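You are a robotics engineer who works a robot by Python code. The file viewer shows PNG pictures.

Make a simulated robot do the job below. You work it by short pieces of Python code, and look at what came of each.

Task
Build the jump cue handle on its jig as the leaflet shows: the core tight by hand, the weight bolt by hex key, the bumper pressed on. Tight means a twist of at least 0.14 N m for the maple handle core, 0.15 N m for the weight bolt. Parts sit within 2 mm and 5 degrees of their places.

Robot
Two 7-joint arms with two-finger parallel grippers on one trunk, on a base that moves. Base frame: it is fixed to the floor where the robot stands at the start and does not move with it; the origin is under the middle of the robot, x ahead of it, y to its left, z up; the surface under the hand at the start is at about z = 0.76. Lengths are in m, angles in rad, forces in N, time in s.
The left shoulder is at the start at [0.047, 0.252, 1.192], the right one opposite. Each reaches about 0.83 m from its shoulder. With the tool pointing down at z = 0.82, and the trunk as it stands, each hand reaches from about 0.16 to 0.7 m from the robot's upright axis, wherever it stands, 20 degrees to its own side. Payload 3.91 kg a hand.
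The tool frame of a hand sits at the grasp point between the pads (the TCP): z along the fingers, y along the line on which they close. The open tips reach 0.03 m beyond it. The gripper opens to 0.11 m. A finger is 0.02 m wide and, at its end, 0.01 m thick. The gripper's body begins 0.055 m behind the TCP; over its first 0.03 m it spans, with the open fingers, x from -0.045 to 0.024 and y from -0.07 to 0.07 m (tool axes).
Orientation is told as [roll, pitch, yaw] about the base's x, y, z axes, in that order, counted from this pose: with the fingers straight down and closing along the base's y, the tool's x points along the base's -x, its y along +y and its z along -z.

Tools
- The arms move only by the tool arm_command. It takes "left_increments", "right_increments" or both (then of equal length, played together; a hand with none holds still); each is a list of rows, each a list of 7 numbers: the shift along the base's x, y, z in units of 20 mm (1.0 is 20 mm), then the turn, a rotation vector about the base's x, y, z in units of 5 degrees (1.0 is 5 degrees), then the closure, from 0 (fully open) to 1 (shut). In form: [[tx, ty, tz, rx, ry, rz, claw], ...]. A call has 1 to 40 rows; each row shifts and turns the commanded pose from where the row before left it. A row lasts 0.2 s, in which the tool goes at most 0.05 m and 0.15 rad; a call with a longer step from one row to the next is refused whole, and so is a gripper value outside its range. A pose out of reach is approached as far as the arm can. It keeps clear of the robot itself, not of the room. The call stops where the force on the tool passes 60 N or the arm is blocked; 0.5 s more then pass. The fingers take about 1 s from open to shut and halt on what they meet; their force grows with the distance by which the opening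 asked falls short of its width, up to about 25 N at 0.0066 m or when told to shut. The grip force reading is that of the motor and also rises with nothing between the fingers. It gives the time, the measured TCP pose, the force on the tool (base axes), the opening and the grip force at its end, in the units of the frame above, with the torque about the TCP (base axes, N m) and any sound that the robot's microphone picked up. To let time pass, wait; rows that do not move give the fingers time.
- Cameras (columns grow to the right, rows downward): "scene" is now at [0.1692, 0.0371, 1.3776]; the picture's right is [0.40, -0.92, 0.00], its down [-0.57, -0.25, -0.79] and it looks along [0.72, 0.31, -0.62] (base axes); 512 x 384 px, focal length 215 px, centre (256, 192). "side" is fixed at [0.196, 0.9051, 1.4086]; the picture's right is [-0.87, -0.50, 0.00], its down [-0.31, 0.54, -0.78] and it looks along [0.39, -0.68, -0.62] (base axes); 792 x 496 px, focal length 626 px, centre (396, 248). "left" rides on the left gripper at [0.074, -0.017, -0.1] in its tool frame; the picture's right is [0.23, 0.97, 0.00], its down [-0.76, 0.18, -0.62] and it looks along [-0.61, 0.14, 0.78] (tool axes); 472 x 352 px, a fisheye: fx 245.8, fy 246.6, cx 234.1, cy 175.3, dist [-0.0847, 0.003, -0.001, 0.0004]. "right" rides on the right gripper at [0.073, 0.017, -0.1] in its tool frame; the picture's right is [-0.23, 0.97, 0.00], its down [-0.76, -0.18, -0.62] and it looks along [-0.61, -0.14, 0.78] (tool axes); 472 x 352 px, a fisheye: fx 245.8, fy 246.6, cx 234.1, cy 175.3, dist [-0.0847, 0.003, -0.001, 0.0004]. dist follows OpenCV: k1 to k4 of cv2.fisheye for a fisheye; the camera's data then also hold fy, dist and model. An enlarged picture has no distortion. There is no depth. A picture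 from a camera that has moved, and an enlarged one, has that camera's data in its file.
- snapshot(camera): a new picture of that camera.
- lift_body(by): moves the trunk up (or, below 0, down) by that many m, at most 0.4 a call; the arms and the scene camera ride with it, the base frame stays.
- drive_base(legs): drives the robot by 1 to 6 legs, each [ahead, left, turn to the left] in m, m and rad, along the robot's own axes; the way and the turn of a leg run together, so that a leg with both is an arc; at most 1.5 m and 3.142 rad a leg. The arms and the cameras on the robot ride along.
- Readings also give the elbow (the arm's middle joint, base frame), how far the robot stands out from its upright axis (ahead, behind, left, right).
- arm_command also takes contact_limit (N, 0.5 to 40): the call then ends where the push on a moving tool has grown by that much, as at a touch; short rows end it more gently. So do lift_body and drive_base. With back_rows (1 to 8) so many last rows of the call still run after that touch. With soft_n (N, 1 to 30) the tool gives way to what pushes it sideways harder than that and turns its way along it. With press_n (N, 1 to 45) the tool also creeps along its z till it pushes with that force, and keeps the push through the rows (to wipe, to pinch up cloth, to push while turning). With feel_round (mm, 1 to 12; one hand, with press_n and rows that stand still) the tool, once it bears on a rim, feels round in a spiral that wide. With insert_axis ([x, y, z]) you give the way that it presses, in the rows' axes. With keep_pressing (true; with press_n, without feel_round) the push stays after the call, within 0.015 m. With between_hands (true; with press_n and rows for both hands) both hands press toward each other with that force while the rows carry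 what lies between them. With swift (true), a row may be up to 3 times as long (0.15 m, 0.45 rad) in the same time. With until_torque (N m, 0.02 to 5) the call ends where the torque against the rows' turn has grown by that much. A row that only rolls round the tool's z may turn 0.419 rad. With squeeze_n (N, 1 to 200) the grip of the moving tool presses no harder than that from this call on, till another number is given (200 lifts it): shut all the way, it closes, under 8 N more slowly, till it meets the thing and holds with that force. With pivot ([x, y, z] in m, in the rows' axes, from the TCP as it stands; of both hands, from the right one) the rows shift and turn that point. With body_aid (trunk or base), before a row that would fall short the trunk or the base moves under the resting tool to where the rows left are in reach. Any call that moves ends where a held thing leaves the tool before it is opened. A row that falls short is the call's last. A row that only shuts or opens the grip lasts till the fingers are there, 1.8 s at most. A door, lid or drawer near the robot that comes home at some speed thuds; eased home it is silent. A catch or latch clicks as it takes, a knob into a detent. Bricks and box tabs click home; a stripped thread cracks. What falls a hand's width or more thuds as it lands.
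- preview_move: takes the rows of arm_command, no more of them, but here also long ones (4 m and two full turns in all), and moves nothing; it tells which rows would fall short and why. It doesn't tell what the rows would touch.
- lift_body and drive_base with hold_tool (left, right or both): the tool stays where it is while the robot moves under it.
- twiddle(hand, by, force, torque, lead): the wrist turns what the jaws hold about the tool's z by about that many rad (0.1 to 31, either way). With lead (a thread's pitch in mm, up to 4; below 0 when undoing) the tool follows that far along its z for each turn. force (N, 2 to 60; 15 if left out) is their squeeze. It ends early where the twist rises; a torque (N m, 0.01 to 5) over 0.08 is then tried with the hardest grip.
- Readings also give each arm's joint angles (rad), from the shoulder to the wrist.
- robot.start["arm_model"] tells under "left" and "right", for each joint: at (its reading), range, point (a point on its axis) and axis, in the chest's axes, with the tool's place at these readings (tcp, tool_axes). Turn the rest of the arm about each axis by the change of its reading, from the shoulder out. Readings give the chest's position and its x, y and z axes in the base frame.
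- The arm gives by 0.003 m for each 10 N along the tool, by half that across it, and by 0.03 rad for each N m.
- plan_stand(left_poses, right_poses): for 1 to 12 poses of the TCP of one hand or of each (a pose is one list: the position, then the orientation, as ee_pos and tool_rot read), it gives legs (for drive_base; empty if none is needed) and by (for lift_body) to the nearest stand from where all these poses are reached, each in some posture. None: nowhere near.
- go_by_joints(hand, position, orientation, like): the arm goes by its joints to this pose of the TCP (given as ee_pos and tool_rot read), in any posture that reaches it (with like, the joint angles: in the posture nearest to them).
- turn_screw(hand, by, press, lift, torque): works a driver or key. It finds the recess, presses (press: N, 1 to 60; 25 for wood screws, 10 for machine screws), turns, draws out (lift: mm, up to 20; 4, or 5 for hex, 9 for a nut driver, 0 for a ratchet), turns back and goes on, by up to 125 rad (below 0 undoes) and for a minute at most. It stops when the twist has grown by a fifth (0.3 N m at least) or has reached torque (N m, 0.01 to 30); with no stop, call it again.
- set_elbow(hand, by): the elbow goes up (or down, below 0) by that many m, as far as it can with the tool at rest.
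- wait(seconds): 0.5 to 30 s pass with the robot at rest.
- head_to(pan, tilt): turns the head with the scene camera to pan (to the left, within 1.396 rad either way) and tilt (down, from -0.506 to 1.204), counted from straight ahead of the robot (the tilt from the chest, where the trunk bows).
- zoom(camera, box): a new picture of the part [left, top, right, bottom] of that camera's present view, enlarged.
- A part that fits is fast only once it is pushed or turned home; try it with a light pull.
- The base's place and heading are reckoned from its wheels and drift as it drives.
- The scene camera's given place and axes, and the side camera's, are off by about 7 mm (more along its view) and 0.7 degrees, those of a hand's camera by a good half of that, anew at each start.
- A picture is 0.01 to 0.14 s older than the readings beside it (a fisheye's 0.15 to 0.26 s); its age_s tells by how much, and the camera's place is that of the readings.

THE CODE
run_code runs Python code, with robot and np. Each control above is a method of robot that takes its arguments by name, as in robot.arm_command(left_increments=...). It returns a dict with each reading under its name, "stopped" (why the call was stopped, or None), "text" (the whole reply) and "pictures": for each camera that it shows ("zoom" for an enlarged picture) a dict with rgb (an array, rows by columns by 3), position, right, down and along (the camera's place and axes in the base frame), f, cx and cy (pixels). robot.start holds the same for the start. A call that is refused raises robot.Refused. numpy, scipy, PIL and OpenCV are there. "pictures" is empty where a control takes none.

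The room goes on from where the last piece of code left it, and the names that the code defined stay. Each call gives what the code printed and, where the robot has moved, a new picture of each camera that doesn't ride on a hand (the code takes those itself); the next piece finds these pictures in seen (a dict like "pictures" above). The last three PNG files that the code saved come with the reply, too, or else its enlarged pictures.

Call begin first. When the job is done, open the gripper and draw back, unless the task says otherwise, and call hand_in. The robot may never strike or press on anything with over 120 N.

Request:
begin()

```text
The code runs in /workdir/runs/start0.
t: 0.0
left_ee_pos: [0.364, 0.4027, 1.0346]
left_tool_rot: [-0.001, -0.001, 0.003]
left_force: [0.1, 0.3, 0.1]
left_ft_torque: [-0.01, 0.0, -0.03]
left_width: 0.11
left_finger_force: 0.2
left_joint angles: [-0.079, 1.801, 0.429, 2.169, 1.733, -1.438, 0.686]
left_elbow: [0.1098, 0.5731, 1.2633]
right_ee_pos: [0.5727, -0.0089, 1.0768]
right_tool_rot: [0.0, -0.001, -0.002]
right_force: [0.5, -0.5, 0.8]
right_ft_torque: [0.01, -0.01, -0.03]
right_width: 0.1104
right_finger_force: 0.1
right_joint angles: [2.072, 0.073, -1.569, 1.052, -1.456, 1.651, -2.159]
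right_elbow: [0.378, -0.2481, 1.2378]
trunk travel left (down, up): [-0.45, 0.065]
robot x, y, heading: [-0.0018, -0.0038, 0.001]
stands out: [0.624, 0.28, 0.649, 0.317]
chest position: [0.0286, 0.0004, 1.1994]
chest axes: [[0.9357, 0.0, -0.3527], [0.0, 1.0, 0.0], [0.3527, 0.0, 0.9357]]
head pan, tilt: [0.412, 0.667]
at 0 s; pictures: scene, side
```

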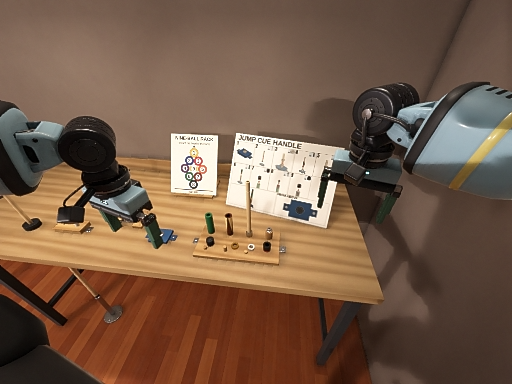

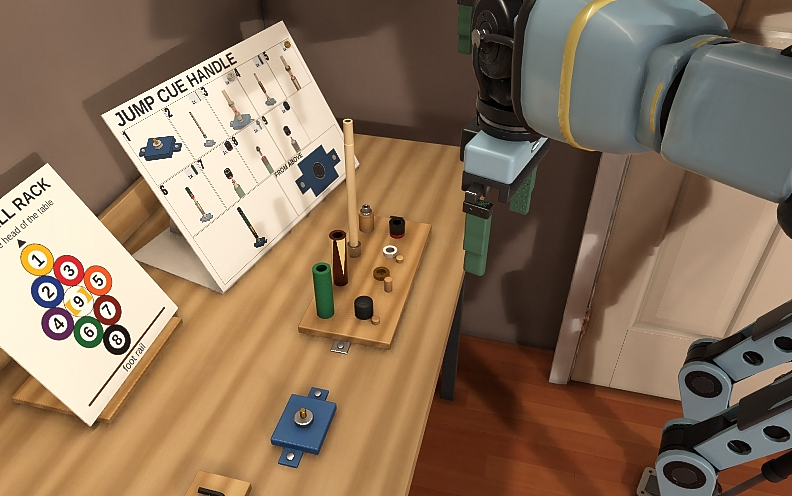

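```python
from PIL import Image
import time
def save(p,name):
    Image.fromarray(np.asarray(p['rgb']).astype(np.uint8)).save(name)
print(robot.start.keys())
r=robot.zoom(camera='scene',box=[220,125,345,230]); save(r['pictures']['zoom'],'a.png'); print(r['text'], r['pictures']['zoom']['rgb'].shape)
r=robot.zoom(camera='side',box=[100,20,370,290]); save(r['pictures']['zoom'],'b.png')
r=robot.zoom(camera='side',box=[280,100,450,360]); save(r['pictures']['zoom'],'c.png')
print(robot.start['arm_model'])
```

```text
dict_keys(['stopped', 'text', 't', 'left_ee_pos', 'left_tool_rot', 'left_force', 'left_ft_torque', 'left_width', 'left_finger_force', 'left_joint angles', 'left_elbow', 'right_ee_pos', 'right_tool_rot', 'right_force', 'right_ft_torque', 'right_width', 'right_finger_force', 'right_joint angles', 'right_elbow', 'trunk travel left (down, up)', 'robot x, y, heading', 'stands out', 'chest position', 'chest axes', 'head pan, tilt', 'pictures', 'arm_model'])
3.66 times; it has an f, cx and cy of its own (384, 512, 3)
{'left': {'at': [-0.07784, 1.80205, 0.42883, 2.16892, 1.73311, -1.43763, 0.68591], 'range': [[-1.15192, 2.96706], [-0.40143, 2.56563], [-2.56563, 2.56563], [0.03491, 2.51327], [-2.86234, 2.86234], [-2.00713, 2.00713], [-3.00197, 3.00197]], 'point': [[0.02, 0.182, 0.0], [0.02, 0.252, 0.0], [0.0218, 0.3492, 0.0228], [0.0541, 0.5731, 0.086], [0.1456, 0.534, 0.1117], [0.3054, 0.403, 0.1423], [0.3249, 0.4031, 0.0908]], 'axis': [[0.0, -1.0, 0.0], [0.997, 0.0, -0.0777], [-0.0178, -0.9734, -0.2285], [0.3458, 0.2084, -0.9149], [-0.7652, 0.6269, -0.1465], [-0.5917, -0.7745, -0.2235], [-0.3529, -0.0003, 0.9356]], 'slides': [False, False, False, False, False, False, False], 'tcp': [0.3725, 0.4031, -0.0355], 'tool_axes': [[-0.9356, -0.0012, -0.3529], [-0.0012, 1.0, -0.0001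], [0.3529, 0.0003, -0.9356]]}, 'right': {'at': [2.0724, 0.074, -1.56923, 1.05278, -1.45508, 1.65038, -2.1581], 'range': [[-1.15192, 2.96706], [-0.40143, 2.56563], [-2.56563, 2.56563], [0.03491, 2.51327], [-2.86234, 2.86234], [-2.00713, 2.00713], [-3.00197, 3.00197]], 'point': [[0.02, -0.182, 0.0], [0.02, -0.252, 0.0], [0.1073, -0.2594, 0.0479], [0.3129, -0.2467, 0.1607], [0.3828, -0.1819, 0.1991], [0.4849, -0.0085, 0.2554], [0.5043, -0.0085, 0.204]], 'axis': [[0.0, -1.0, 0.0], [0.4808, 0.0, -0.8768], [0.8744, -0.074, 0.4795], [-0.4809, -0.0015, 0.8768], [0.4886, 0.8298, 0.2695], [-0.7787, 0.5541, -0.2944], [0.3535, -0.0002, -0.9354]], 'slides': [False, False, False, False, False, False, False], 'tcp': [0.5521, -0.0085, 0.0777], 'tool_axes': [[-0.9354, -0.0001, -0.3535], [0.0, 1.0, -0.0002], [0.3535, -0.0002, -0.9354]]}}
at 0 s; pictures: a.png, b.png, c.png
```

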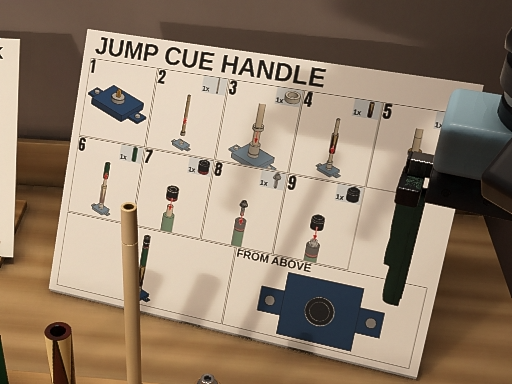

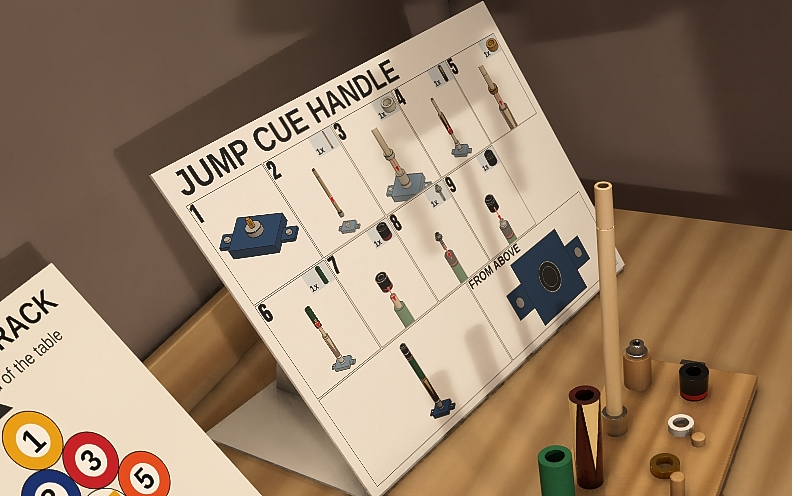

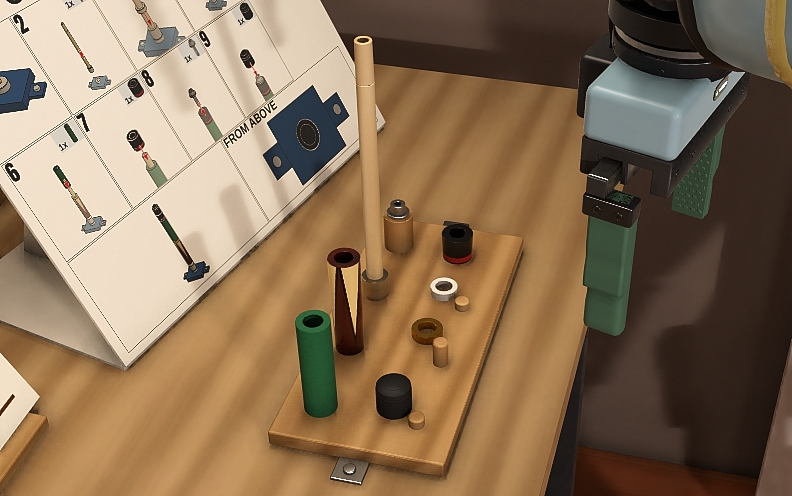

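```python
r=robot.zoom(camera='scene',box=[230,135,290,180]); save(r['pictures']['zoom'],'a.png')
r=robot.zoom(camera='side',box=[180,30,312,120]); save(r['pictures']['zoom'],'b.png')
r=robot.zoom(camera='side',box=[165,100,330,210]); save(r['pictures']['zoom'],'c.png')
```

```text
at 0 s; pictures: a.png, b.png, c.png
```

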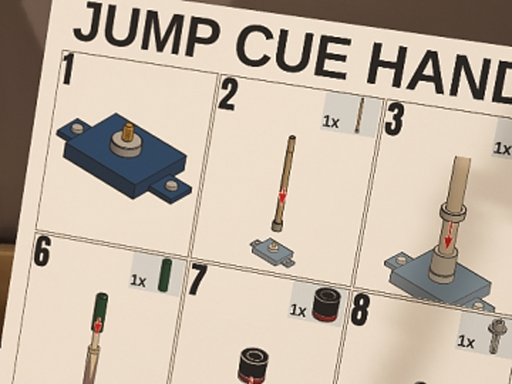

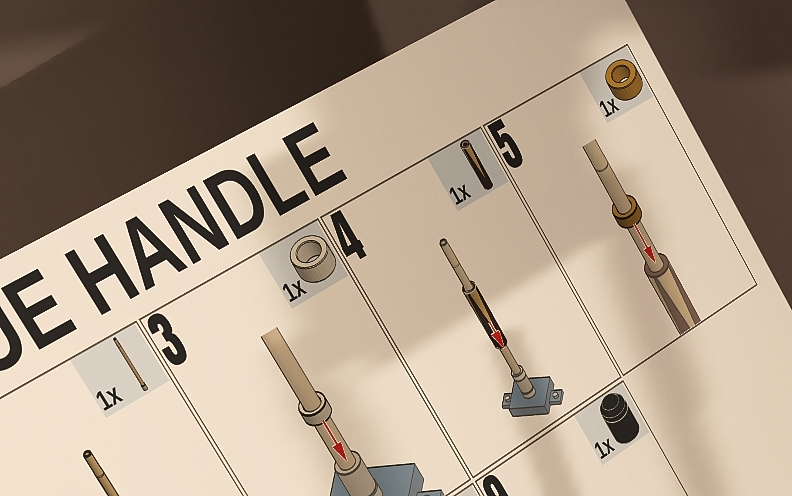

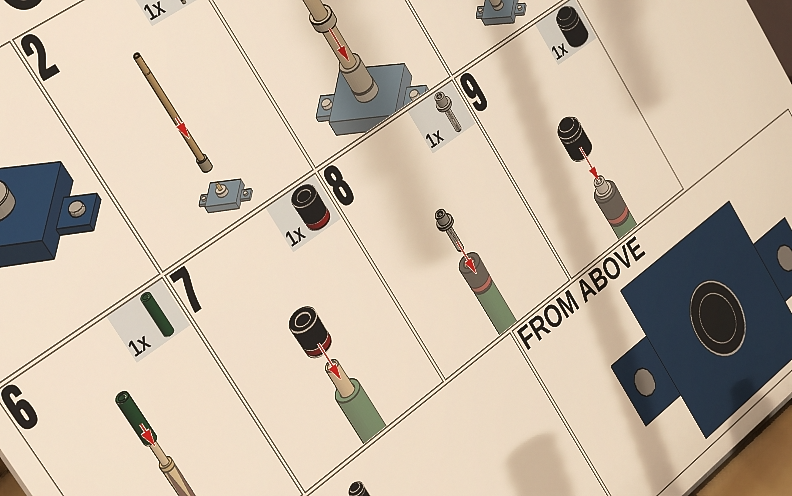

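```python
r=robot.zoom(camera='scene',box=[190,175,295,270]); save(r['pictures']['zoom'],'a.png')
r=robot.zoom(camera='side',box=[170,370,370,496]); save(r['pictures']['zoom'],'b.png')
r=robot.zoom(camera='scene',box=[0,170,190,290]); save(r['pictures']['zoom'],'c.png')
```

```text
at 0 s; pictures: a.png, b.png, c.png
```

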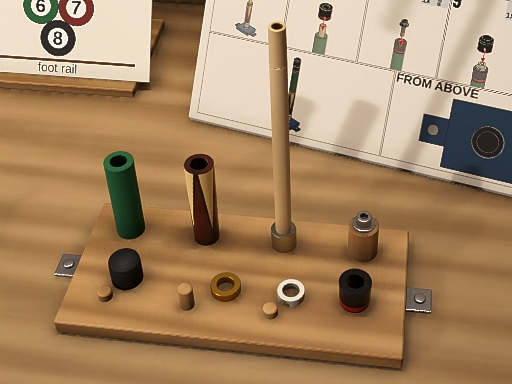

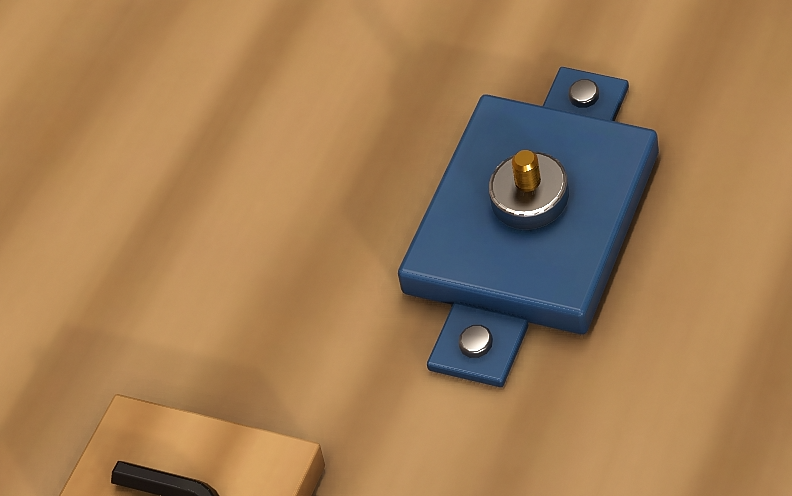

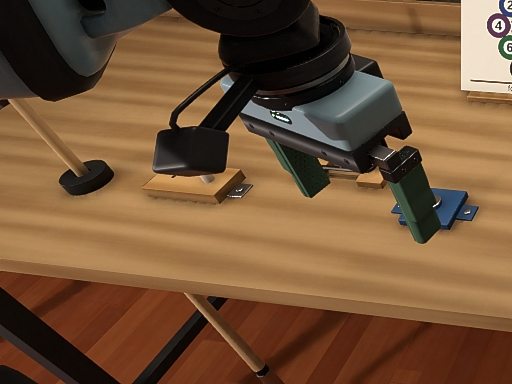

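```python
import cv2
L=robot.snapshot(camera='left')['pictures']['left']; save(L,'a.png')
R=robot.snapshot(camera='right')['pictures']['right']; save(R,'b.png')
print({k:v for k,v in L.items() if k!='rgb'})
print({k:v for k,v in robot.start['pictures']['scene'].items() if k!='rgb'})
print({k:v for k,v in robot.start['pictures']['side'].items() if k!='rgb'})
print({k:v for k,v in r['pictures']['zoom'].items() if k!='rgb'})
```

```text
{'position': array([0.2911, 0.3875, 1.1352]), 'right': array([-0.2295,  0.9733, -0.    ]), 'down': array([0.7605, 0.1793, 0.6241]), 'along': array([ 0.6074,  0.1431, -0.7814]), 'f': 245.8, 'cx': 234.1, 'cy': 175.3, 'fy': 246.6, 'dist': array([-0.0847,  0.003 , -0.001 ,  0.0004]), 'model': 'fisheye', 'age_s': 0.26}
{'position': array([0.1692, 0.0371, 1.3776]), 'right': array([ 0.4003, -0.9164,  0.    ]), 'down': array([-0.5665, -0.2474, -0.786 ]), 'along': array([ 0.7203,  0.3146, -0.6182]), 'f': 215.3, 'cx': 256.0, 'cy': 192.0, 'age_s': 0.09}
{'position': array([0.196 , 0.9051, 1.4086]), 'right': array([-0.8671, -0.4982,  0.    ]), 'down': array([-0.3109,  0.5412, -0.7813]), 'along': array([ 0.3892, -0.6775, -0.6241]), 'f': 626.5, 'cx': 396.0, 'cy': 248.0, 'age_s': 0.074}
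{'position': array([0.1692, 0.0371, 1.3776]), 'right': array([ 0.4003, -0.9164,  0.    ]), 'down': array([-0.5665, -0.2474, -0.786 ]), 'along': array([ 0.7203,  0.3146, -0.6182]), 'f': 580.1, 'cx': 689.9, 'cy': 89.6, 'age_s': 0.09}
at 0 s; pictures: a.png, b.png
```

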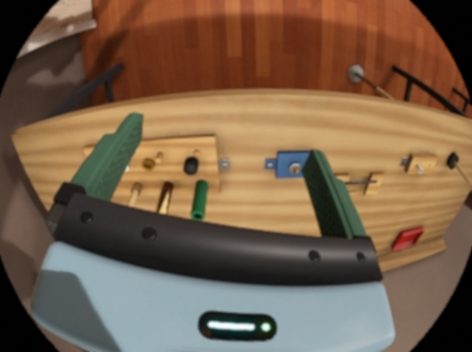

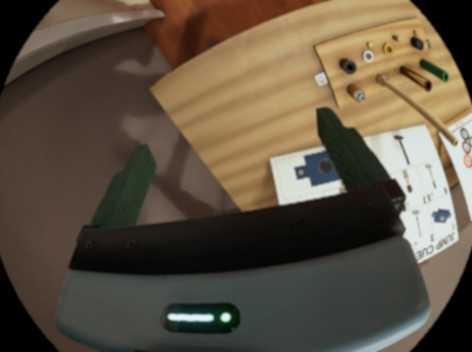

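```python
from scipy.spatial.transform import Rotation as Rot
def ray(p,u,v):
    if p.get('model')=='fisheye':
        K=np.array([[p['f'],0,p['cx']],[0,p['fy'],p['cy']],[0,0,1.]])
        x,y=cv2.fisheye.undistortPoints(np.array([[[u,v]]],float),K,np.array(p['dist'],float))[0,0]
    else:
        x=(u-p['cx'])/p['f']; y=(v-p['cy'])/p.get('fy',p['f'])
    d=np.array(p['along'])+x*np.array(p['right'])+y*np.array(p['down'])
    return np.array(p['position'],float), d/np.linalg.norm(d)
def proj(p,X):
    d=np.array(X,float)-p['position']
    c=np.array([d@p['right'],d@p['down'],d@p['along']])
    if p.get('model')=='fisheye':
        r=np.hypot(c[0],c[1]); th=np.arctan2(r,c[2]); k=p['dist']
        td=th*(1+k[0]*th**2+k[1]*th**4+k[2]*th**6+k[3]*th**8)
        return np.array([p['cx']+p['f']*td*c[0]/r,p['cy']+p['fy']*td*c[1]/r])
    return np.array([p['cx']+p['f']*c[0]/c[2],p['cy']+p.get('fy',p['f'])*c[1]/c[2]])
def onz(p,u,v,z):
    o,d=ray(p,u,v); return o+d*(z-o[2])/d[2]
def tri(*obs):
    A=np.zeros((3,3));b=np.zeros(3);rs=[ray(*o) for o in obs]
    for o,d in rs:
        M=np.eye(3)-np.outer(d,d);A+=M;b+=M@o
    X=np.linalg.solve(A,b)
    return X,[np.linalg.norm(np.cross(X-o,d)) for o,d in rs]
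def zoom(cam,box,name=None):
    p=robot.zoom(camera=cam,box=[float(b) for b in box])['pictures']['zoom']
    if name: save(p,name)
    return p
np.set_printoptions(precision=4,suppress=True)
zl=zoom('left',[330,130,470,260],'a.png')
zl2=zoom('left',[110,125,320,225],'b.png')
print({k:v for k,v in zl.items() if k!='rgb'})
S=robot.start['pictures']['scene'];D=robot.start['pictures']['side']
for n,a,b in [('coretop',(247,181.5),(348.5,120.5)),('green',(208.5,214.5),(321,268)),('forearm',(228.5,215),(338,234.5)),('white',(251,246.5),(390,251.5)),('bolt',(269,228),(366,207.5))]:
    print(n,tri((S,*a),(D,*b)))
print('pin',tri((L,296,167),(D,303,411)))
```

```text
{'position': array([0.2911, 0.3875, 1.1352]), 'right': array([-0.2295,  0.9733, -0.    ]), 'down': array([0.7605, 0.1793, 0.6241]), 'along': array([ 0.6074,  0.1431, -0.7814]), 'f': 189.1, 'cx': 66.4, 'cy': 66.4, 'age_s': 0.26}
coretop (array([0.6345, 0.2685, 1.0118]), [np.float64(0.0024658990344098267), np.float64(0.0024658990344095803)])
green (array([0.5978, 0.4011, 0.8609]), [np.float64(0.004676916729166478), np.float64(0.004676916729166567)])
forearm (array([0.6169, 0.3333, 0.8663]), [np.float64(0.00340671377117156), np.float64(0.003406713771171449)])
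white (array([0.5881, 0.2374, 0.7801]), [np.float64(0.003156749023550698), np.float64(0.003156749023550589)])
bolt (array([0.6561, 0.1997, 0.8194]), [np.float64(0.0023388125728679857), np.float64(0.0023388125728677454)])
pin (array([0.5221, 0.5575, 0.7851]), [np.float64(0.0029391964696575757), np.float64(0.002939196469657583)])
at 0 s; pictures: a.png, b.png
```

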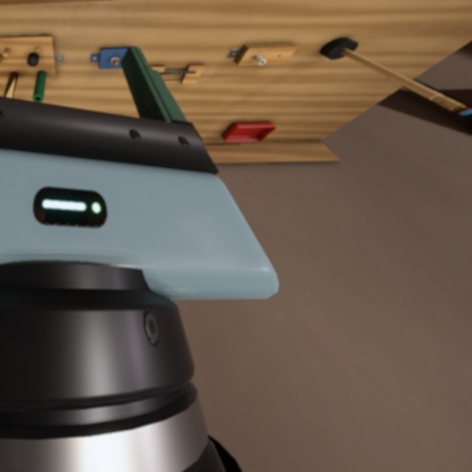

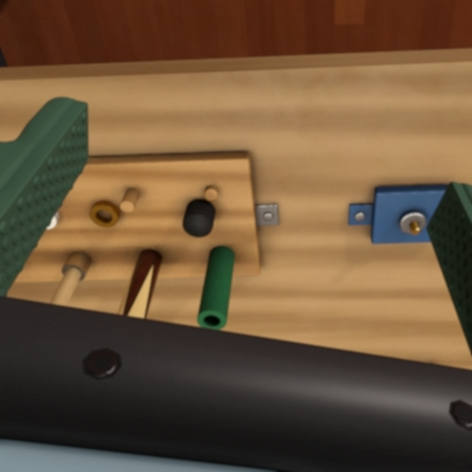

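```python
R0=np.array([[-1,0,0],[0,1,0],[0,0,-1.]])  # columns: tool axes at rpy 0
def rpy2R(rpy): return Rot.from_euler('xyz',rpy).as_matrix()@R0
def R2rpy(R): return Rot.from_matrix(R@R0.T).as_euler('xyz')
ST=dict(robot.start)
CL={'left':0.0,'right':0.0}
def upd(r):
    for k,v in r.items():
        if k not in('pictures',): ST[k]=v
    return r
def pose(h): return np.array(ST[h+'_ee_pos'],float), rpy2R(ST[h+'_tool_rot'])
def brief(r,h):
    print('t',r.get('t'),h,'pos',np.array(r[h+'_ee_pos']),'rot',np.array(r[h+'_tool_rot']),'F',r[h+'_force'],'T',r[h+'_ft_torque'],'w',r[h+'_width'],'ff',r[h+'_finger_force'],'stopped:',r['stopped'])
def mkrows(dp,rv,claw,step=0.03,rstep=0.12,n=None):
    dp=np.array(dp,float);rv=np.array(rv,float)
    if n is None: n=max(1,int(np.ceil(max(np.linalg.norm(dp)/step,np.linalg.norm(rv)/rstep)-1e-9)))
    return [list(map(float,list(dp/n/0.02)+list(rv/n/np.radians(5))+[claw])) for _ in range(n)]
def cmd(h,rows,quiet=False,**kw):
    r=upd(robot.arm_command(**{h+'_increments':rows},**kw))
    CL[h]=rows[-1][6]
    if not quiet: brief(r,h)
    return r
def rel(h,dp,rv=(0,0,0),claw=None,step=0.03,rstep=0.12,n=None,**kw):
    return cmd(h,mkrows(dp,rv,CL[h] if claw is None else claw,step,rstep,n),**kw)
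def delta(h,P,R=None):
    p,Rc=pose(h)
    return np.array(P)-p, (np.zeros(3) if R is None else Rot.from_matrix(R@Rc.T).as_rotvec())
def goto(h,P,R=None,**kw):
    dp,rv=delta(h,P,R); return rel(h,dp,rv,**kw)
def prev(h,P,R=None):
    dp,rv=delta(h,P,R); r=robot.preview_move(**{h+'_increments':mkrows(dp,rv,CL[h],0.04,0.14)}); print(r['text']); return r
def snap(cam,name=None):
    p=robot.snapshot(camera=cam)['pictures'][cam]
    if name: save(p,name)
    return p
# table edge
for uv in [(10,259),(190,279),(380,301)]: print(onz(S,*uv,0.76))
for uv in [(408,495),(462,280)]: print(onz(D,*uv,0.76))
r=goto('left',[0.45,0.70,1.02]); print(r['text']); print(r['pictures'].keys())
L=snap('left','a.png')
```

```text
[0.2312 0.9567 0.76  ]
[0.4125 0.3641 0.76  ]
[ 0.5728 -0.1686  0.76  ]
[0.37   0.5755 0.76  ]
[0.4714 0.2191 0.76  ]
t 2.7 left pos [0.4522 0.6984 1.0194] rot [-0.003 -0.001  0.001] F [-0.3, -0.1, 0.5] T [0.02, 0.02, -0.03] w 0.11 ff 0.1 stopped: None
t: 2.7
left_ee_pos: [0.4522, 0.6984, 1.0194]
left_tool_rot: [-0.003, -0.001, 0.001]
left_force: [-0.3, -0.1, 0.5]
left_ft_torque: [0.02, 0.02, -0.03]
left_width: 0.11
left_finger_force: 0.1
left_joint angles: [-0.593, 2.007, 0.497, 0.895, 2.089, -1.36, -0.433]
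left_elbow: [0.1863, 0.5493, 1.2589]
right_ee_pos: [0.5729, -0.0089, 1.0767]
right_tool_rot: [0.0, -0.001, -0.002]
right_force: [0.0, 0.6, -0.7]
right_ft_torque: [0.0, 0.03, -0.01]
right_width: 0.1104
right_finger_force: 0.1
right_joint angles: [2.072, 0.073, -1.569, 1.052, -1.456, 1.651, -2.157]
right_elbow: [0.378, -0.2481, 1.2378]
left joints allow a turn about the tool's z of: [2.618, -3.665]
trunk travel left (down, up): [-0.45, 0.065]
robot x, y, heading: [-0.0018, -0.0038, 0.001]
stands out: [0.624, 0.28, 0.768, 0.317]
chest position: [0.0287, 0.0005, 1.1994]
chest axes: [[0.9357, 0.0, -0.3528], [0.0, 1.0, 0.0], [0.3528, 0.0, 0.9357]]
head pan, tilt: [0.412, 0.667]
dict_keys([])
at 3 s; pictures: scene, side, a.png
```

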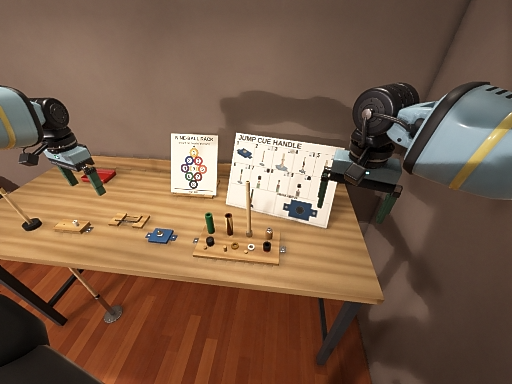

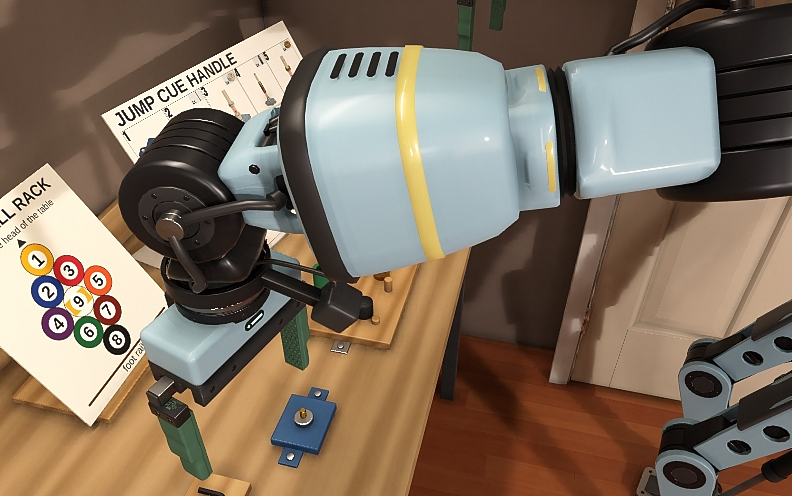

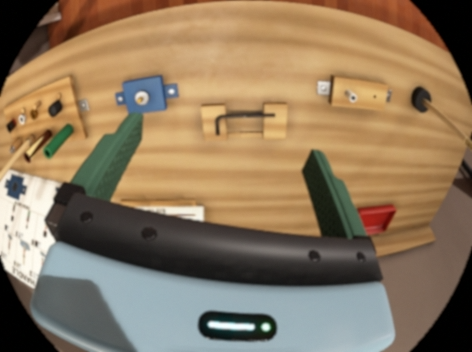

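```python
zk=zoom('left',[190,70,300,170],'a.png')
zb=zoom('left',[300,50,400,140],'b.png')
zs=zoom('scene',[45,195,190,260],'c.png')
```

```text
at 3 s; pictures: a.png, b.png, c.png
```

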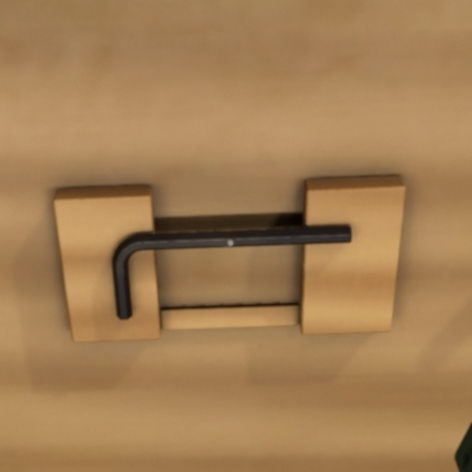

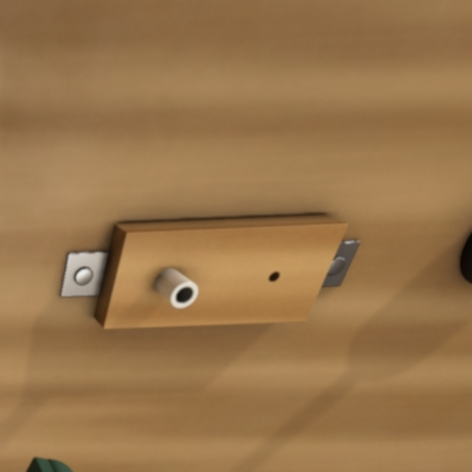

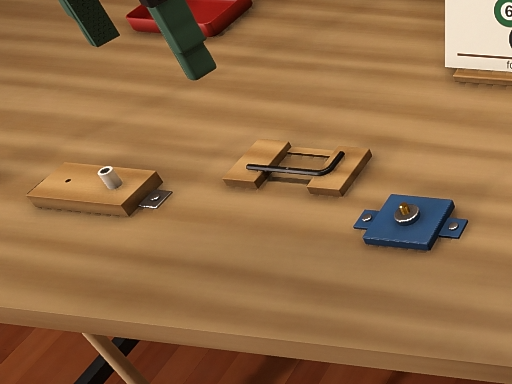

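```python
r=upd(robot.head_to(pan=1.3,tilt=0.8)); p1=snap('scene','a.png')
r=upd(robot.head_to(pan=1.3,tilt=0.0)); p2=snap('scene','b.png')
r=upd(robot.head_to(pan=0.3,tilt=1.0)); p3=snap('scene','c.png')
print(tri((zk,350,234),(zs,249,167)),tri((zk,125,318),(zs,342,153)))
```

```text
(array([0.5059, 0.7803, 0.7705]), [np.float64(0.012158413584629126), np.float64(0.012158413584629142)]) (array([0.5607, 0.7008, 0.7746]), [np.float64(0.011347747896491935), np.float64(0.011347747896492118)])
at 7 s; pictures: scene, side, a.png, b.png, c.png
```

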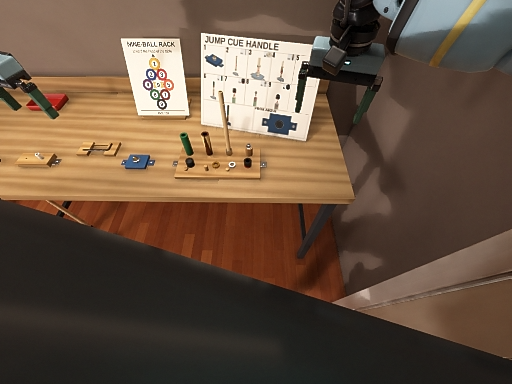

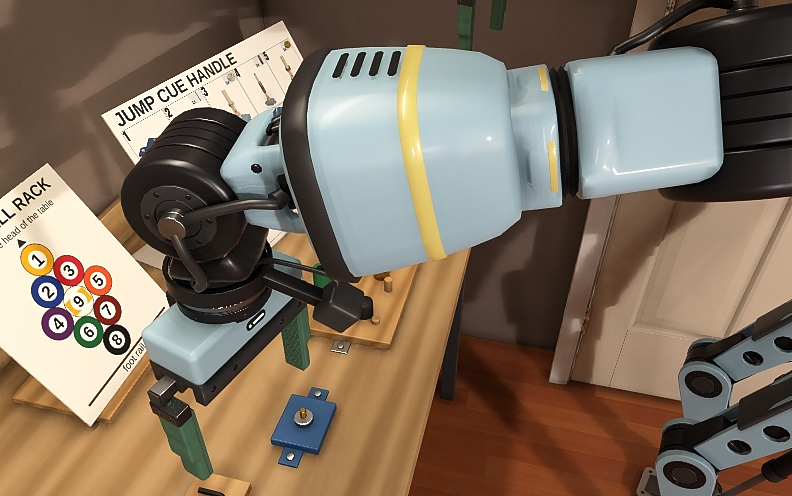

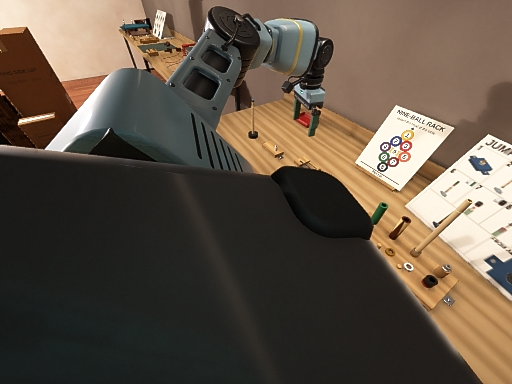

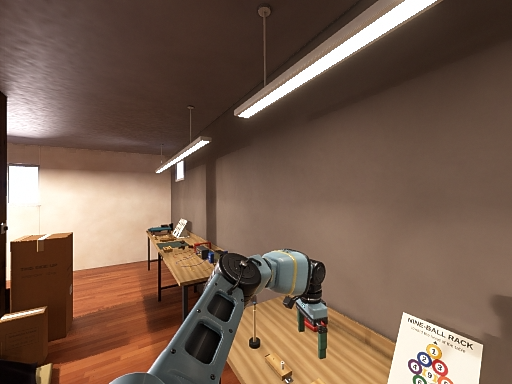

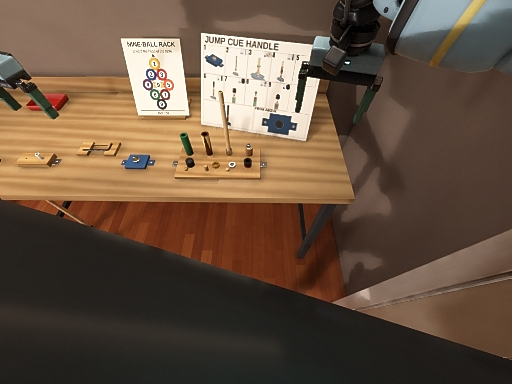

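```python
print(onz(S,113,314,0.0), onz(S,70,268,0.5))
print(ray(L,275,115),ray(zk,350,234))
upd(robot.head_to(pan=0.3,tilt=0.6))
r=goto('left',[0.25,0.55,1.05]); L=snap('left','a.png')
r=goto('right',[0.38,-0.2,1.08]); print(r['text'])
```

```text
[0.342  1.0514 0.    ] [0.3402 1.0355 0.5   ]
(array([0.3791, 0.6816, 1.1208]), array([ 0.3575,  0.2521, -0.8992])) (array([0.3791, 0.6816, 1.1208]), array([ 0.3586,  0.2521, -0.8988]))
t 11.0 left pos [0.2467 0.5547 1.0513] rot [ 0.004 -0.004  0.003] F [-0.6, 0.8, 0.3] T [-0.03, 0.03, -0.03] w 0.11 ff 0.1 stopped: None
t 11.8 right pos [ 0.558  -0.0157  1.0778] rot [-0.002 -0.003 -0.002] F [-0.2, 0.5, 0.5] T [0.01, 0.04, -0.02] w 0.1104 ff 0.2 stopped: stopped in row 3 (right hand): the arm was blocked (forearm on something outside); the commanded pose is now the measured one
t: 11.8
left_ee_pos: [0.2456, 0.5551, 1.0496]
left_tool_rot: [0.0, -0.001, 0.002]
left_force: [-0.2, -0.5, -0.1]
left_ft_torque: [0.02, -0.01, -0.02]
left_width: 0.11
left_finger_force: 0.0
left_joint angles: [-0.489, 1.141, 1.253, 2.121, 1.504, -2.016, 0.155]
left_elbow: [-0.0318, 0.566, 1.1114]
right_ee_pos: [0.558, -0.0157, 1.0778]
right_tool_rot: [-0.002, -0.003, -0.002]
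right_force: [-0.2, 0.5, 0.5]
right_ft_torque: [0.01, 0.04, -0.02]
right_width: 0.1104
right_finger_force: 0.2
right_joint angles: [2.073, 0.131, -1.566, 1.162, -1.452, 1.648, -2.107]
right_elbow: [0.3797, -0.2661, 1.24]
right joints allow a turn about the tool's z of: [5.411, -0.873]
the right forearm leant on something, up to 42 N
trunk travel left (down, up): [-0.45, 0.065]
robot x, y, heading: [-0.0019, -0.0038, 0.001]
stands out: [0.608, 0.28, 0.635, 0.33]
chest position: [0.0274, 0.003, 1.1997]
chest axes: [[0.9363, -0.0007, -0.3511], [0.0001, 1.0, -0.0016], [0.3511, 0.0014, 0.9363]]
head pan, tilt: [0.3, 0.6]
stops so far: 1
stopped in row 3 (right hand): the arm was blocked (forearm on something outside); the commanded pose is now the measured one
at 12 s; pictures: scene, side, a.png
```

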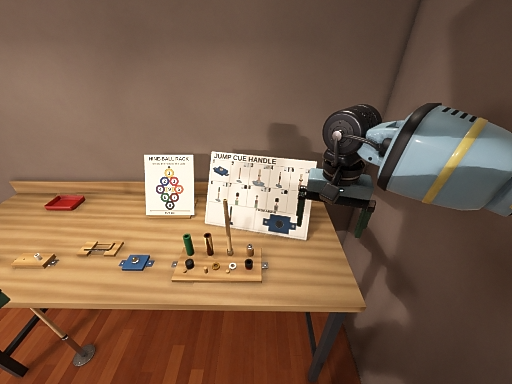

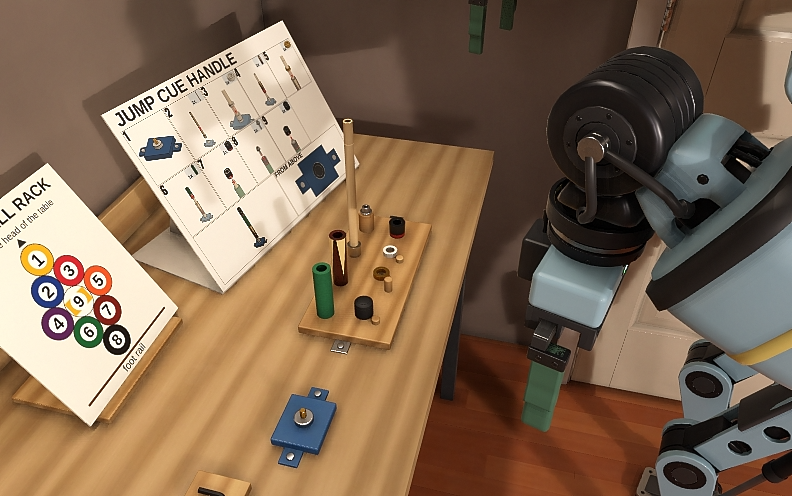

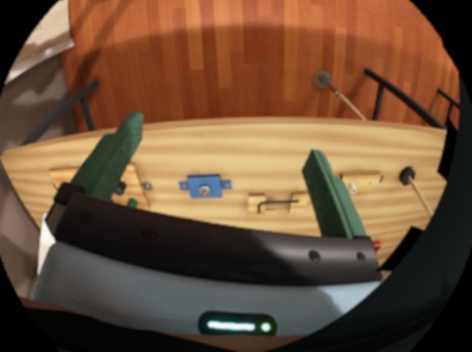

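```python
r=goto('right',[0.573,-0.005,1.078],n=3); print(r['text'])
nn=np.array([0.958,0.286,0]); uu=np.array([-0.286,0.958,0])
for nm,p,uv in [('wall',p3,(334,240)),('wall',p3,(346,293)),('box',p2,(66,336)),('box',p2,(52,380)),('tleg',p3,(302,258))]:
    X=onz(p,*uv,0.0); print(nm,X,X@nn,X@uu)
```

```text
t 12.7 right pos [ 0.5736 -0.0073  1.0781] rot [ 0.     0.001 -0.002] F [0.0, 0.1, -0.1] T [-0.01, 0.02, 0.0] w 0.1104 ff 0.2 stopped: None
t: 12.7
left_ee_pos: [0.2488, 0.5526, 1.0513]
left_tool_rot: [0.001, 0.001, 0.002]
left_force: [-0.8, -0.7, -0.5]
left_ft_torque: [-0.02, -0.01, 0.01]
left_width: 0.11
left_finger_force: 0.0
left_joint angles: [-0.487, 1.141, 1.253, 2.121, 1.506, -2.018, 0.155]
left_elbow: [-0.0318, 0.566, 1.1114]
right_ee_pos: [0.5736, -0.0073, 1.0781]
right_tool_rot: [0.0, 0.001, -0.002]
right_force: [0.0, 0.1, -0.1]
right_ft_torque: [-0.01, 0.02, 0.0]
right_width: 0.1104
right_finger_force: 0.2
right_joint angles: [2.072, 0.066, -1.567, 1.037, -1.456, 1.653, -2.166]
right_elbow: [0.3778, -0.2433, 1.2374]
right joints allow a turn about the tool's z of: [5.236, -0.698]
the right forearm leant on something, up to 14 N
trunk travel left (down, up): [-0.45, 0.065]
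robot x, y, heading: [-0.0018, -0.0038, 0.001]
stands out: [0.626, 0.28, 0.633, 0.316]
chest position: [0.0289, 0.0002, 1.1987]
chest axes: [[0.9357, 0.0, -0.3528], [0.0001, 1.0, 0.0001], [0.3528, -0.0001, 0.9357]]
head pan, tilt: [0.3, 0.6]
stops so far: 1
wall [ 0.7787 -0.3166  0.    ] 0.6554036294178132 -0.5260042950070745
wall [ 0.4795 -0.4168  0.    ] 0.34012031292702927 -0.5364330992385732
box [-1.1466  2.6887  0.    ] -0.3294350860048184 2.90373703678867
box [-0.9557  2.1102  0.    ] -0.3120124336240079 2.294904298529284
tleg [ 0.6016 -0.1392 -0.    ] 0.5365125675852143 -0.3053659255989973
at 13 s; pictures: scene, side
```

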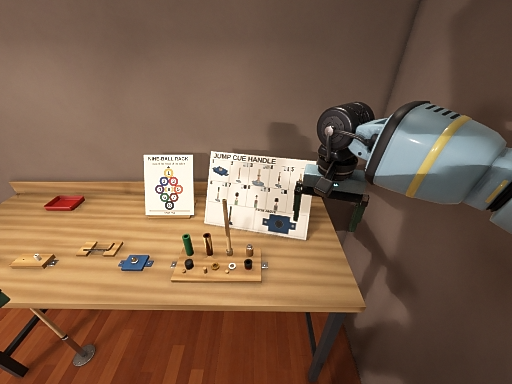

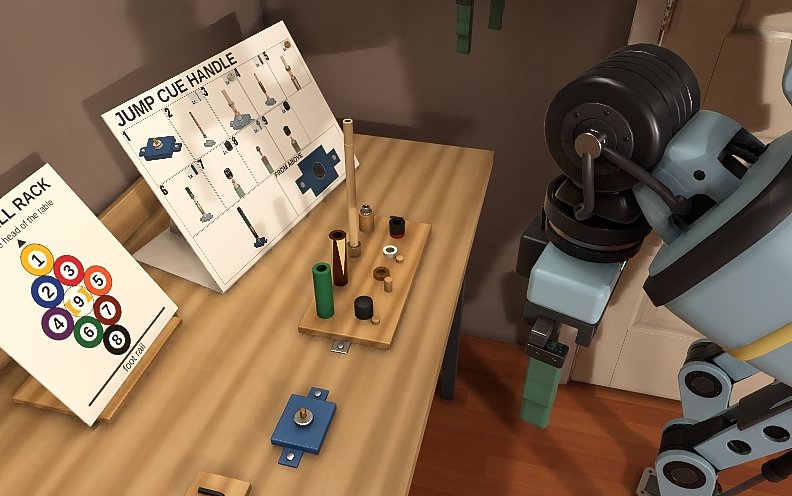

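```python
upd(robot.head_to(pan=-1.2,tilt=0.1)); p1=snap('scene','a.png')
upd(robot.head_to(pan=0.3,tilt=0.6))
```

```text
at 17 s; pictures: scene, side, a.png
```

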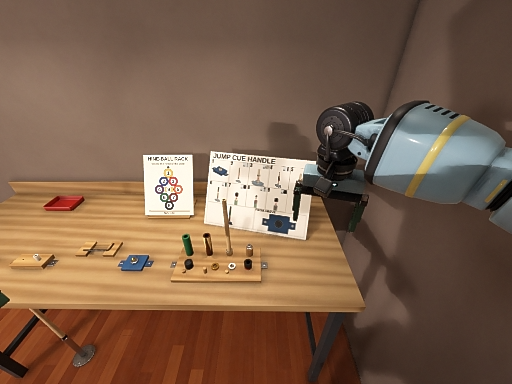

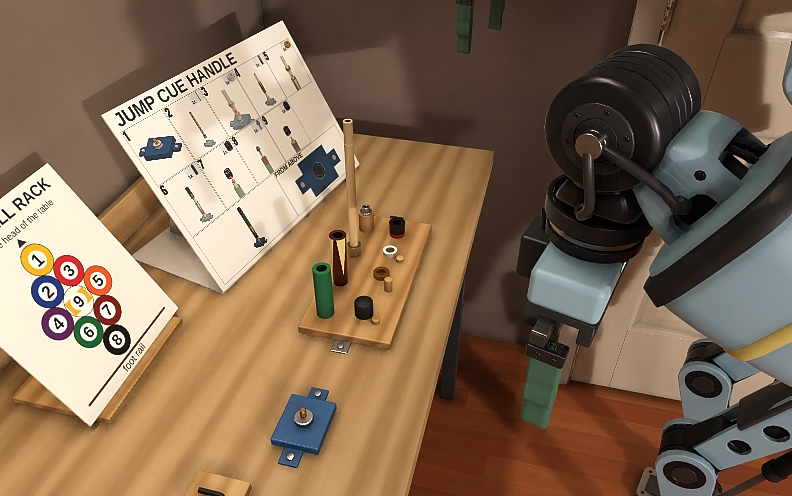

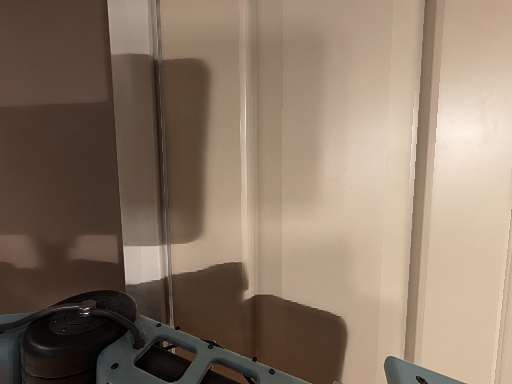

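```python
r=upd(robot.drive_base(legs=[[-0.094,0.316,0.0]])); print(r['text'])
p,_=pose('right')
r=rel('right',[-0.15,-0.05,0.03]); print(r['text'])
```

```text
t: 20.1
left_ee_pos: [0.1495, 0.8731, 1.0516]
left_tool_rot: [-0.001, 0.001, 0.006]
left_force: [0.8, -0.7, 0.9]
left_ft_torque: [0.02, 0.0, 0.02]
left_width: 0.11
left_finger_force: 0.1
left_joint angles: [-0.487, 1.141, 1.253, 2.121, 1.506, -2.018, 0.155]
left_elbow: [-0.1297, 0.889, 1.1121]
right_ee_pos: [0.4792, 0.3145, 1.0768]
right_tool_rot: [-0.001, -0.001, 0.005]
right_force: [0.3, 0.1, 0.6]
right_ft_torque: [0.02, 0.0, -0.02]
right_width: 0.1104
right_finger_force: 0.1
right_joint angles: [2.072, 0.066, -1.567, 1.037, -1.457, 1.653, -2.166]
right_elbow: [0.2829, 0.0775, 1.2396]
trunk travel left (down, up): [-0.45, 0.065]
robot x, y, heading: [-0.0962, 0.3229, 0.009]
stands out: [0.625, 0.28, 0.632, 0.316]
chest position: [-0.0666, 0.3189, 1.1995]
chest axes: [[0.9358, 0.005, -0.3525], [-0.0052, 1.0, 0.0004], [0.3525, 0.0015, 0.9358]]
head pan, tilt: [0.3, 0.6]
stops so far: 1
t 21.8 right pos [0.3268 0.2636 1.1073] rot [-0.001 -0.003  0.005] F [-0.2, 1.0, 0.5] T [0.0, 0.02, -0.01] w 0.1104 ff 0.0 stopped: None
t: 21.8
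left_ee_pos: [0.1493, 0.8741, 1.0508]
left_tool_rot: [-0.001, 0.001, 0.006]
left_force: [-0.4, -0.3, -0.4]
left_ft_torque: [-0.01, 0.01, 0.03]
left_width: 0.11
left_finger_force: 0.1
left_joint angles: [-0.487, 1.141, 1.253, 2.121, 1.506, -2.018, 0.154]
left_elbow: [-0.1264, 0.887, 1.1107]
right_ee_pos: [0.3268, 0.2636, 1.1073]
right_tool_rot: [-0.001, -0.003, 0.005]
right_force: [-0.2, 1.0, 0.5]
right_ft_torque: [0.0, 0.02, -0.01]
right_width: 0.1104
right_finger_force: 0.0
right_joint angles: [2.126, 0.408, -1.48, 1.845, -1.354, 1.682, -1.684]
right_elbow: [0.267, -0.0341, 1.2555]
right joints allow a turn about the tool's z of: [5.236, -1.222]
trunk travel left (down, up): [-0.45, 0.065]
robot x, y, heading: [-0.0963, 0.3232, 0.009]
stands out: [0.468, 0.28, 0.633, 0.416]
chest position: [-0.0656, 0.3193, 1.1993]
chest axes: [[0.9358, 0.0049, -0.3525], [-0.0053, 1.0, 0.0], [0.3525, 0.0019, 0.9358]]
head pan, tilt: [0.3, 0.6]
stops so far: 1
at 22 s; pictures: scene, side
```

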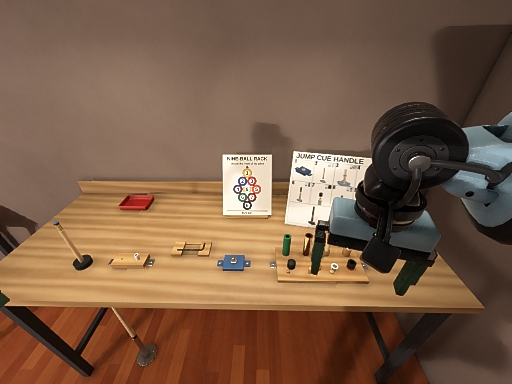

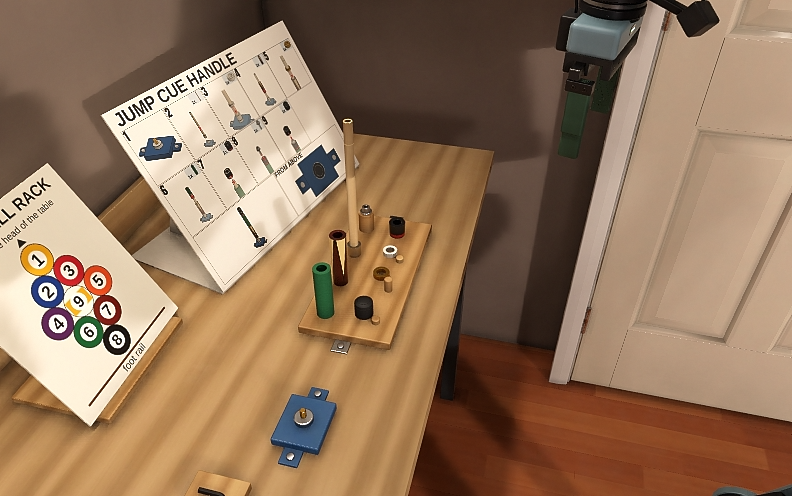

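```python
r=upd(robot.drive_base(legs=[[0,0,0.281],[0.12,0,0]])); print(r['text'])
upd(robot.head_to(pan=0.0,tilt=0.6))
from scipy.optimize import least_squares
AM=robot.start['arm_model']
def chest():
    return np.array(ST['chest position'],float), np.array(ST['chest axes'],float).T
def fk(h,q,full=False):
    m=AM[h]; R=np.eye(3); t=np.zeros(3); pts=[]
    for i in range(7):
        a=np.array(m['axis'][i]); a=a/np.linalg.norm(a); p=np.array(m['point'][i])
        Ri=Rot.from_rotvec(a*(q[i]-m['at'][i])).as_matrix()
        pts.append(R@p+t)
        t=R@(p-Ri@p)+t; R=R@Ri
    c,C=chest()
    P=c+C@(R@np.array(m['tcp'])+t); RR=C@R@np.array(m['tool_axes']).T
    if full: return P,RR,[c+C@x for x in pts]
    return P,RR
for h in('left','right'):
    P,RR,pts=fk(h,ST[h+'_joint angles'],True); print(P,pose(h)[0],R2rpy(RR),pts[3],ST[h+'_elbow'])
```

```text
t: 23.8
left_ee_pos: [0.1029, 0.9596, 1.0509]
left_tool_rot: [0.001, 0.005, 0.298]
left_force: [1.3, 0.3, 0.0]
left_ft_torque: [0.0, 0.05, 0.0]
left_width: 0.11
left_finger_force: 0.0
left_joint angles: [-0.489, 1.143, 1.253, 2.121, 1.506, -2.018, 0.155]
left_elbow: [-0.1728, 0.8859, 1.1106]
right_ee_pos: [0.4488, 0.4259, 1.1057]
right_tool_rot: [-0.001, 0.004, 0.296]
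right_force: [1.3, 0.5, 0.5]
right_ft_torque: [-0.02, 0.05, 0.03]
right_width: 0.1104
right_finger_force: 0.1
right_joint angles: [2.126, 0.407, -1.48, 1.84, -1.353, 1.682, -1.688]
right_elbow: [0.4696, 0.1179, 1.2554]
trunk travel left (down, up): [-0.45, 0.065]
robot x, y, heading: [0.0271, 0.3531, 0.294]
stands out: [0.474, 0.28, 0.633, 0.415]
chest position: [0.0552, 0.3653, 1.1991]
chest axes: [[0.8934, 0.2733, -0.3565], [-0.2925, 0.9563, 0.0], [0.3409, 0.1043, 0.9343]]
head pan, tilt: [0.298, 0.6]
stops so far: 1
[0.0985 0.9577 1.0517] [0.0979 0.9578 1.0509] [-0.0002  0.0002  0.2984] [-0.1721  0.8884  1.1107] [-0.1714, 0.8884, 1.1116]
[0.4445 0.4251 1.1076] [0.4437 0.4242 1.1067] [ 0.001  -0.001   0.2968] [0.4699 0.1199 1.2567] [0.4696, 0.1179, 1.2554]
at 25 s; pictures: scene, side
```

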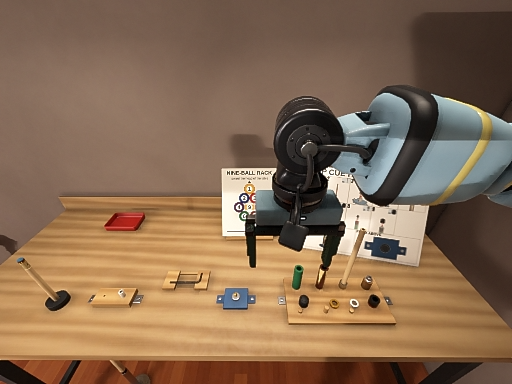

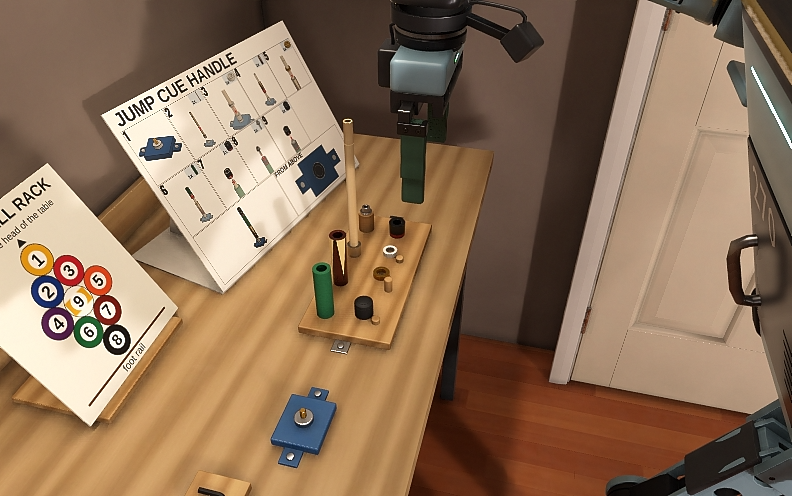

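```python
HD=0.294
nn=np.array([np.cos(HD),np.sin(HD),0]); uu=np.array([-np.sin(HD),np.cos(HD),0]); zz=np.array([0,0,1.])
def W(n,u,z): return n*nn+u*uu+z*zz
def T(X): return np.array([X@nn,X@uu,X[2]])
def Rz(a): return Rot.from_rotvec([0,0,a]).as_matrix()
def Rdown(yaw=0): return Rz(HD+yaw)@R0
def zoom_at(cam,X,half,name=None,ref=None):
    p=ref if ref is not None else snap(cam)
    c=proj(p,X); H,Wd=p['rgb'].shape[:2]
    a=Wd/H if cam in('scene','side') else 1
    box=[max(0,c[0]-half*a),max(0,c[1]-half),min(Wd,c[0]+half*a),min(H,c[1]+half)]
    z=zoom(cam,box,name); z['cam']=cam
    if cam in('left','right'): z['pose']=pose(cam)
    return z
print(T(pose('right')[0]))
r=goto('right',W(0.52,0.25,1.08),Rdown(0))
r=goto('right',W(0.54,0.12,0.93),Rdown(0)); print(r['text'])
V={}
ref=snap('right','a.png')
V['r1']=zoom_at('right',W(0.66,0.17,0.80),70,'b.png',ref)
V['r1b']=zoom_at('right',W(0.66,0.05,0.80),70,'c.png',ref)
```

```text
[0.5476 0.2774 1.1067]
t 25.8 right pos [0.4263 0.3924 1.0811] rot [-0.001 -0.001  0.296] F [-0.3, -0.2, 0.4] T [0.0, -0.01, 0.05] w 0.1104 ff 0.0 stopped: None
t 27.7 right pos [0.4817 0.2684 0.9282] rot [0.002 0.002 0.292] F [0.5, 0.3, 0.0] T [0.0, 0.0, 0.01] w 0.1104 ff 0.0 stopped: None
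t: 27.7
left_ee_pos: [0.0982, 0.9578, 1.0509]
left_tool_rot: [0.001, 0.001, 0.298]
left_force: [0.3, 0.1, -0.3]
left_ft_torque: [0.01, -0.01, -0.01]
left_width: 0.11
left_finger_force: 0.0
left_joint angles: [-0.49, 1.14, 1.248, 2.121, 1.503, -2.014, 0.154]
left_elbow: [-0.1711, 0.8876, 1.1099]
right_ee_pos: [0.4817, 0.2684, 0.9282]
right_tool_rot: [0.002, 0.002, 0.292]
right_force: [0.5, 0.3, 0.0]
right_ft_torque: [0.0, 0.0, 0.01]
right_width: 0.1104
right_finger_force: 0.0
right_joint angles: [1.812, 0.887, -1.676, 2.079, -1.73, 1.435, -1.93]
right_elbow: [0.4341, -0.0321, 1.1646]
right joints allow a turn about the tool's z of: [4.887, -1.047]
trunk travel left (down, up): [-0.45, 0.065]
robot x, y, heading: [0.027, 0.3531, 0.294]
stands out: [0.462, 0.28, 0.633, 0.557]
chest position: [0.05, 0.3641, 1.1999]
chest axes: [[0.896, 0.2741, -0.3495], [-0.2925, 0.9563, 0.0], [0.3342, 0.1022, 0.937]]
head pan, tilt: [0.0, 0.6]
stops so far: 1
at 28 s; pictures: scene, side, a.png, b.png, c.png
```

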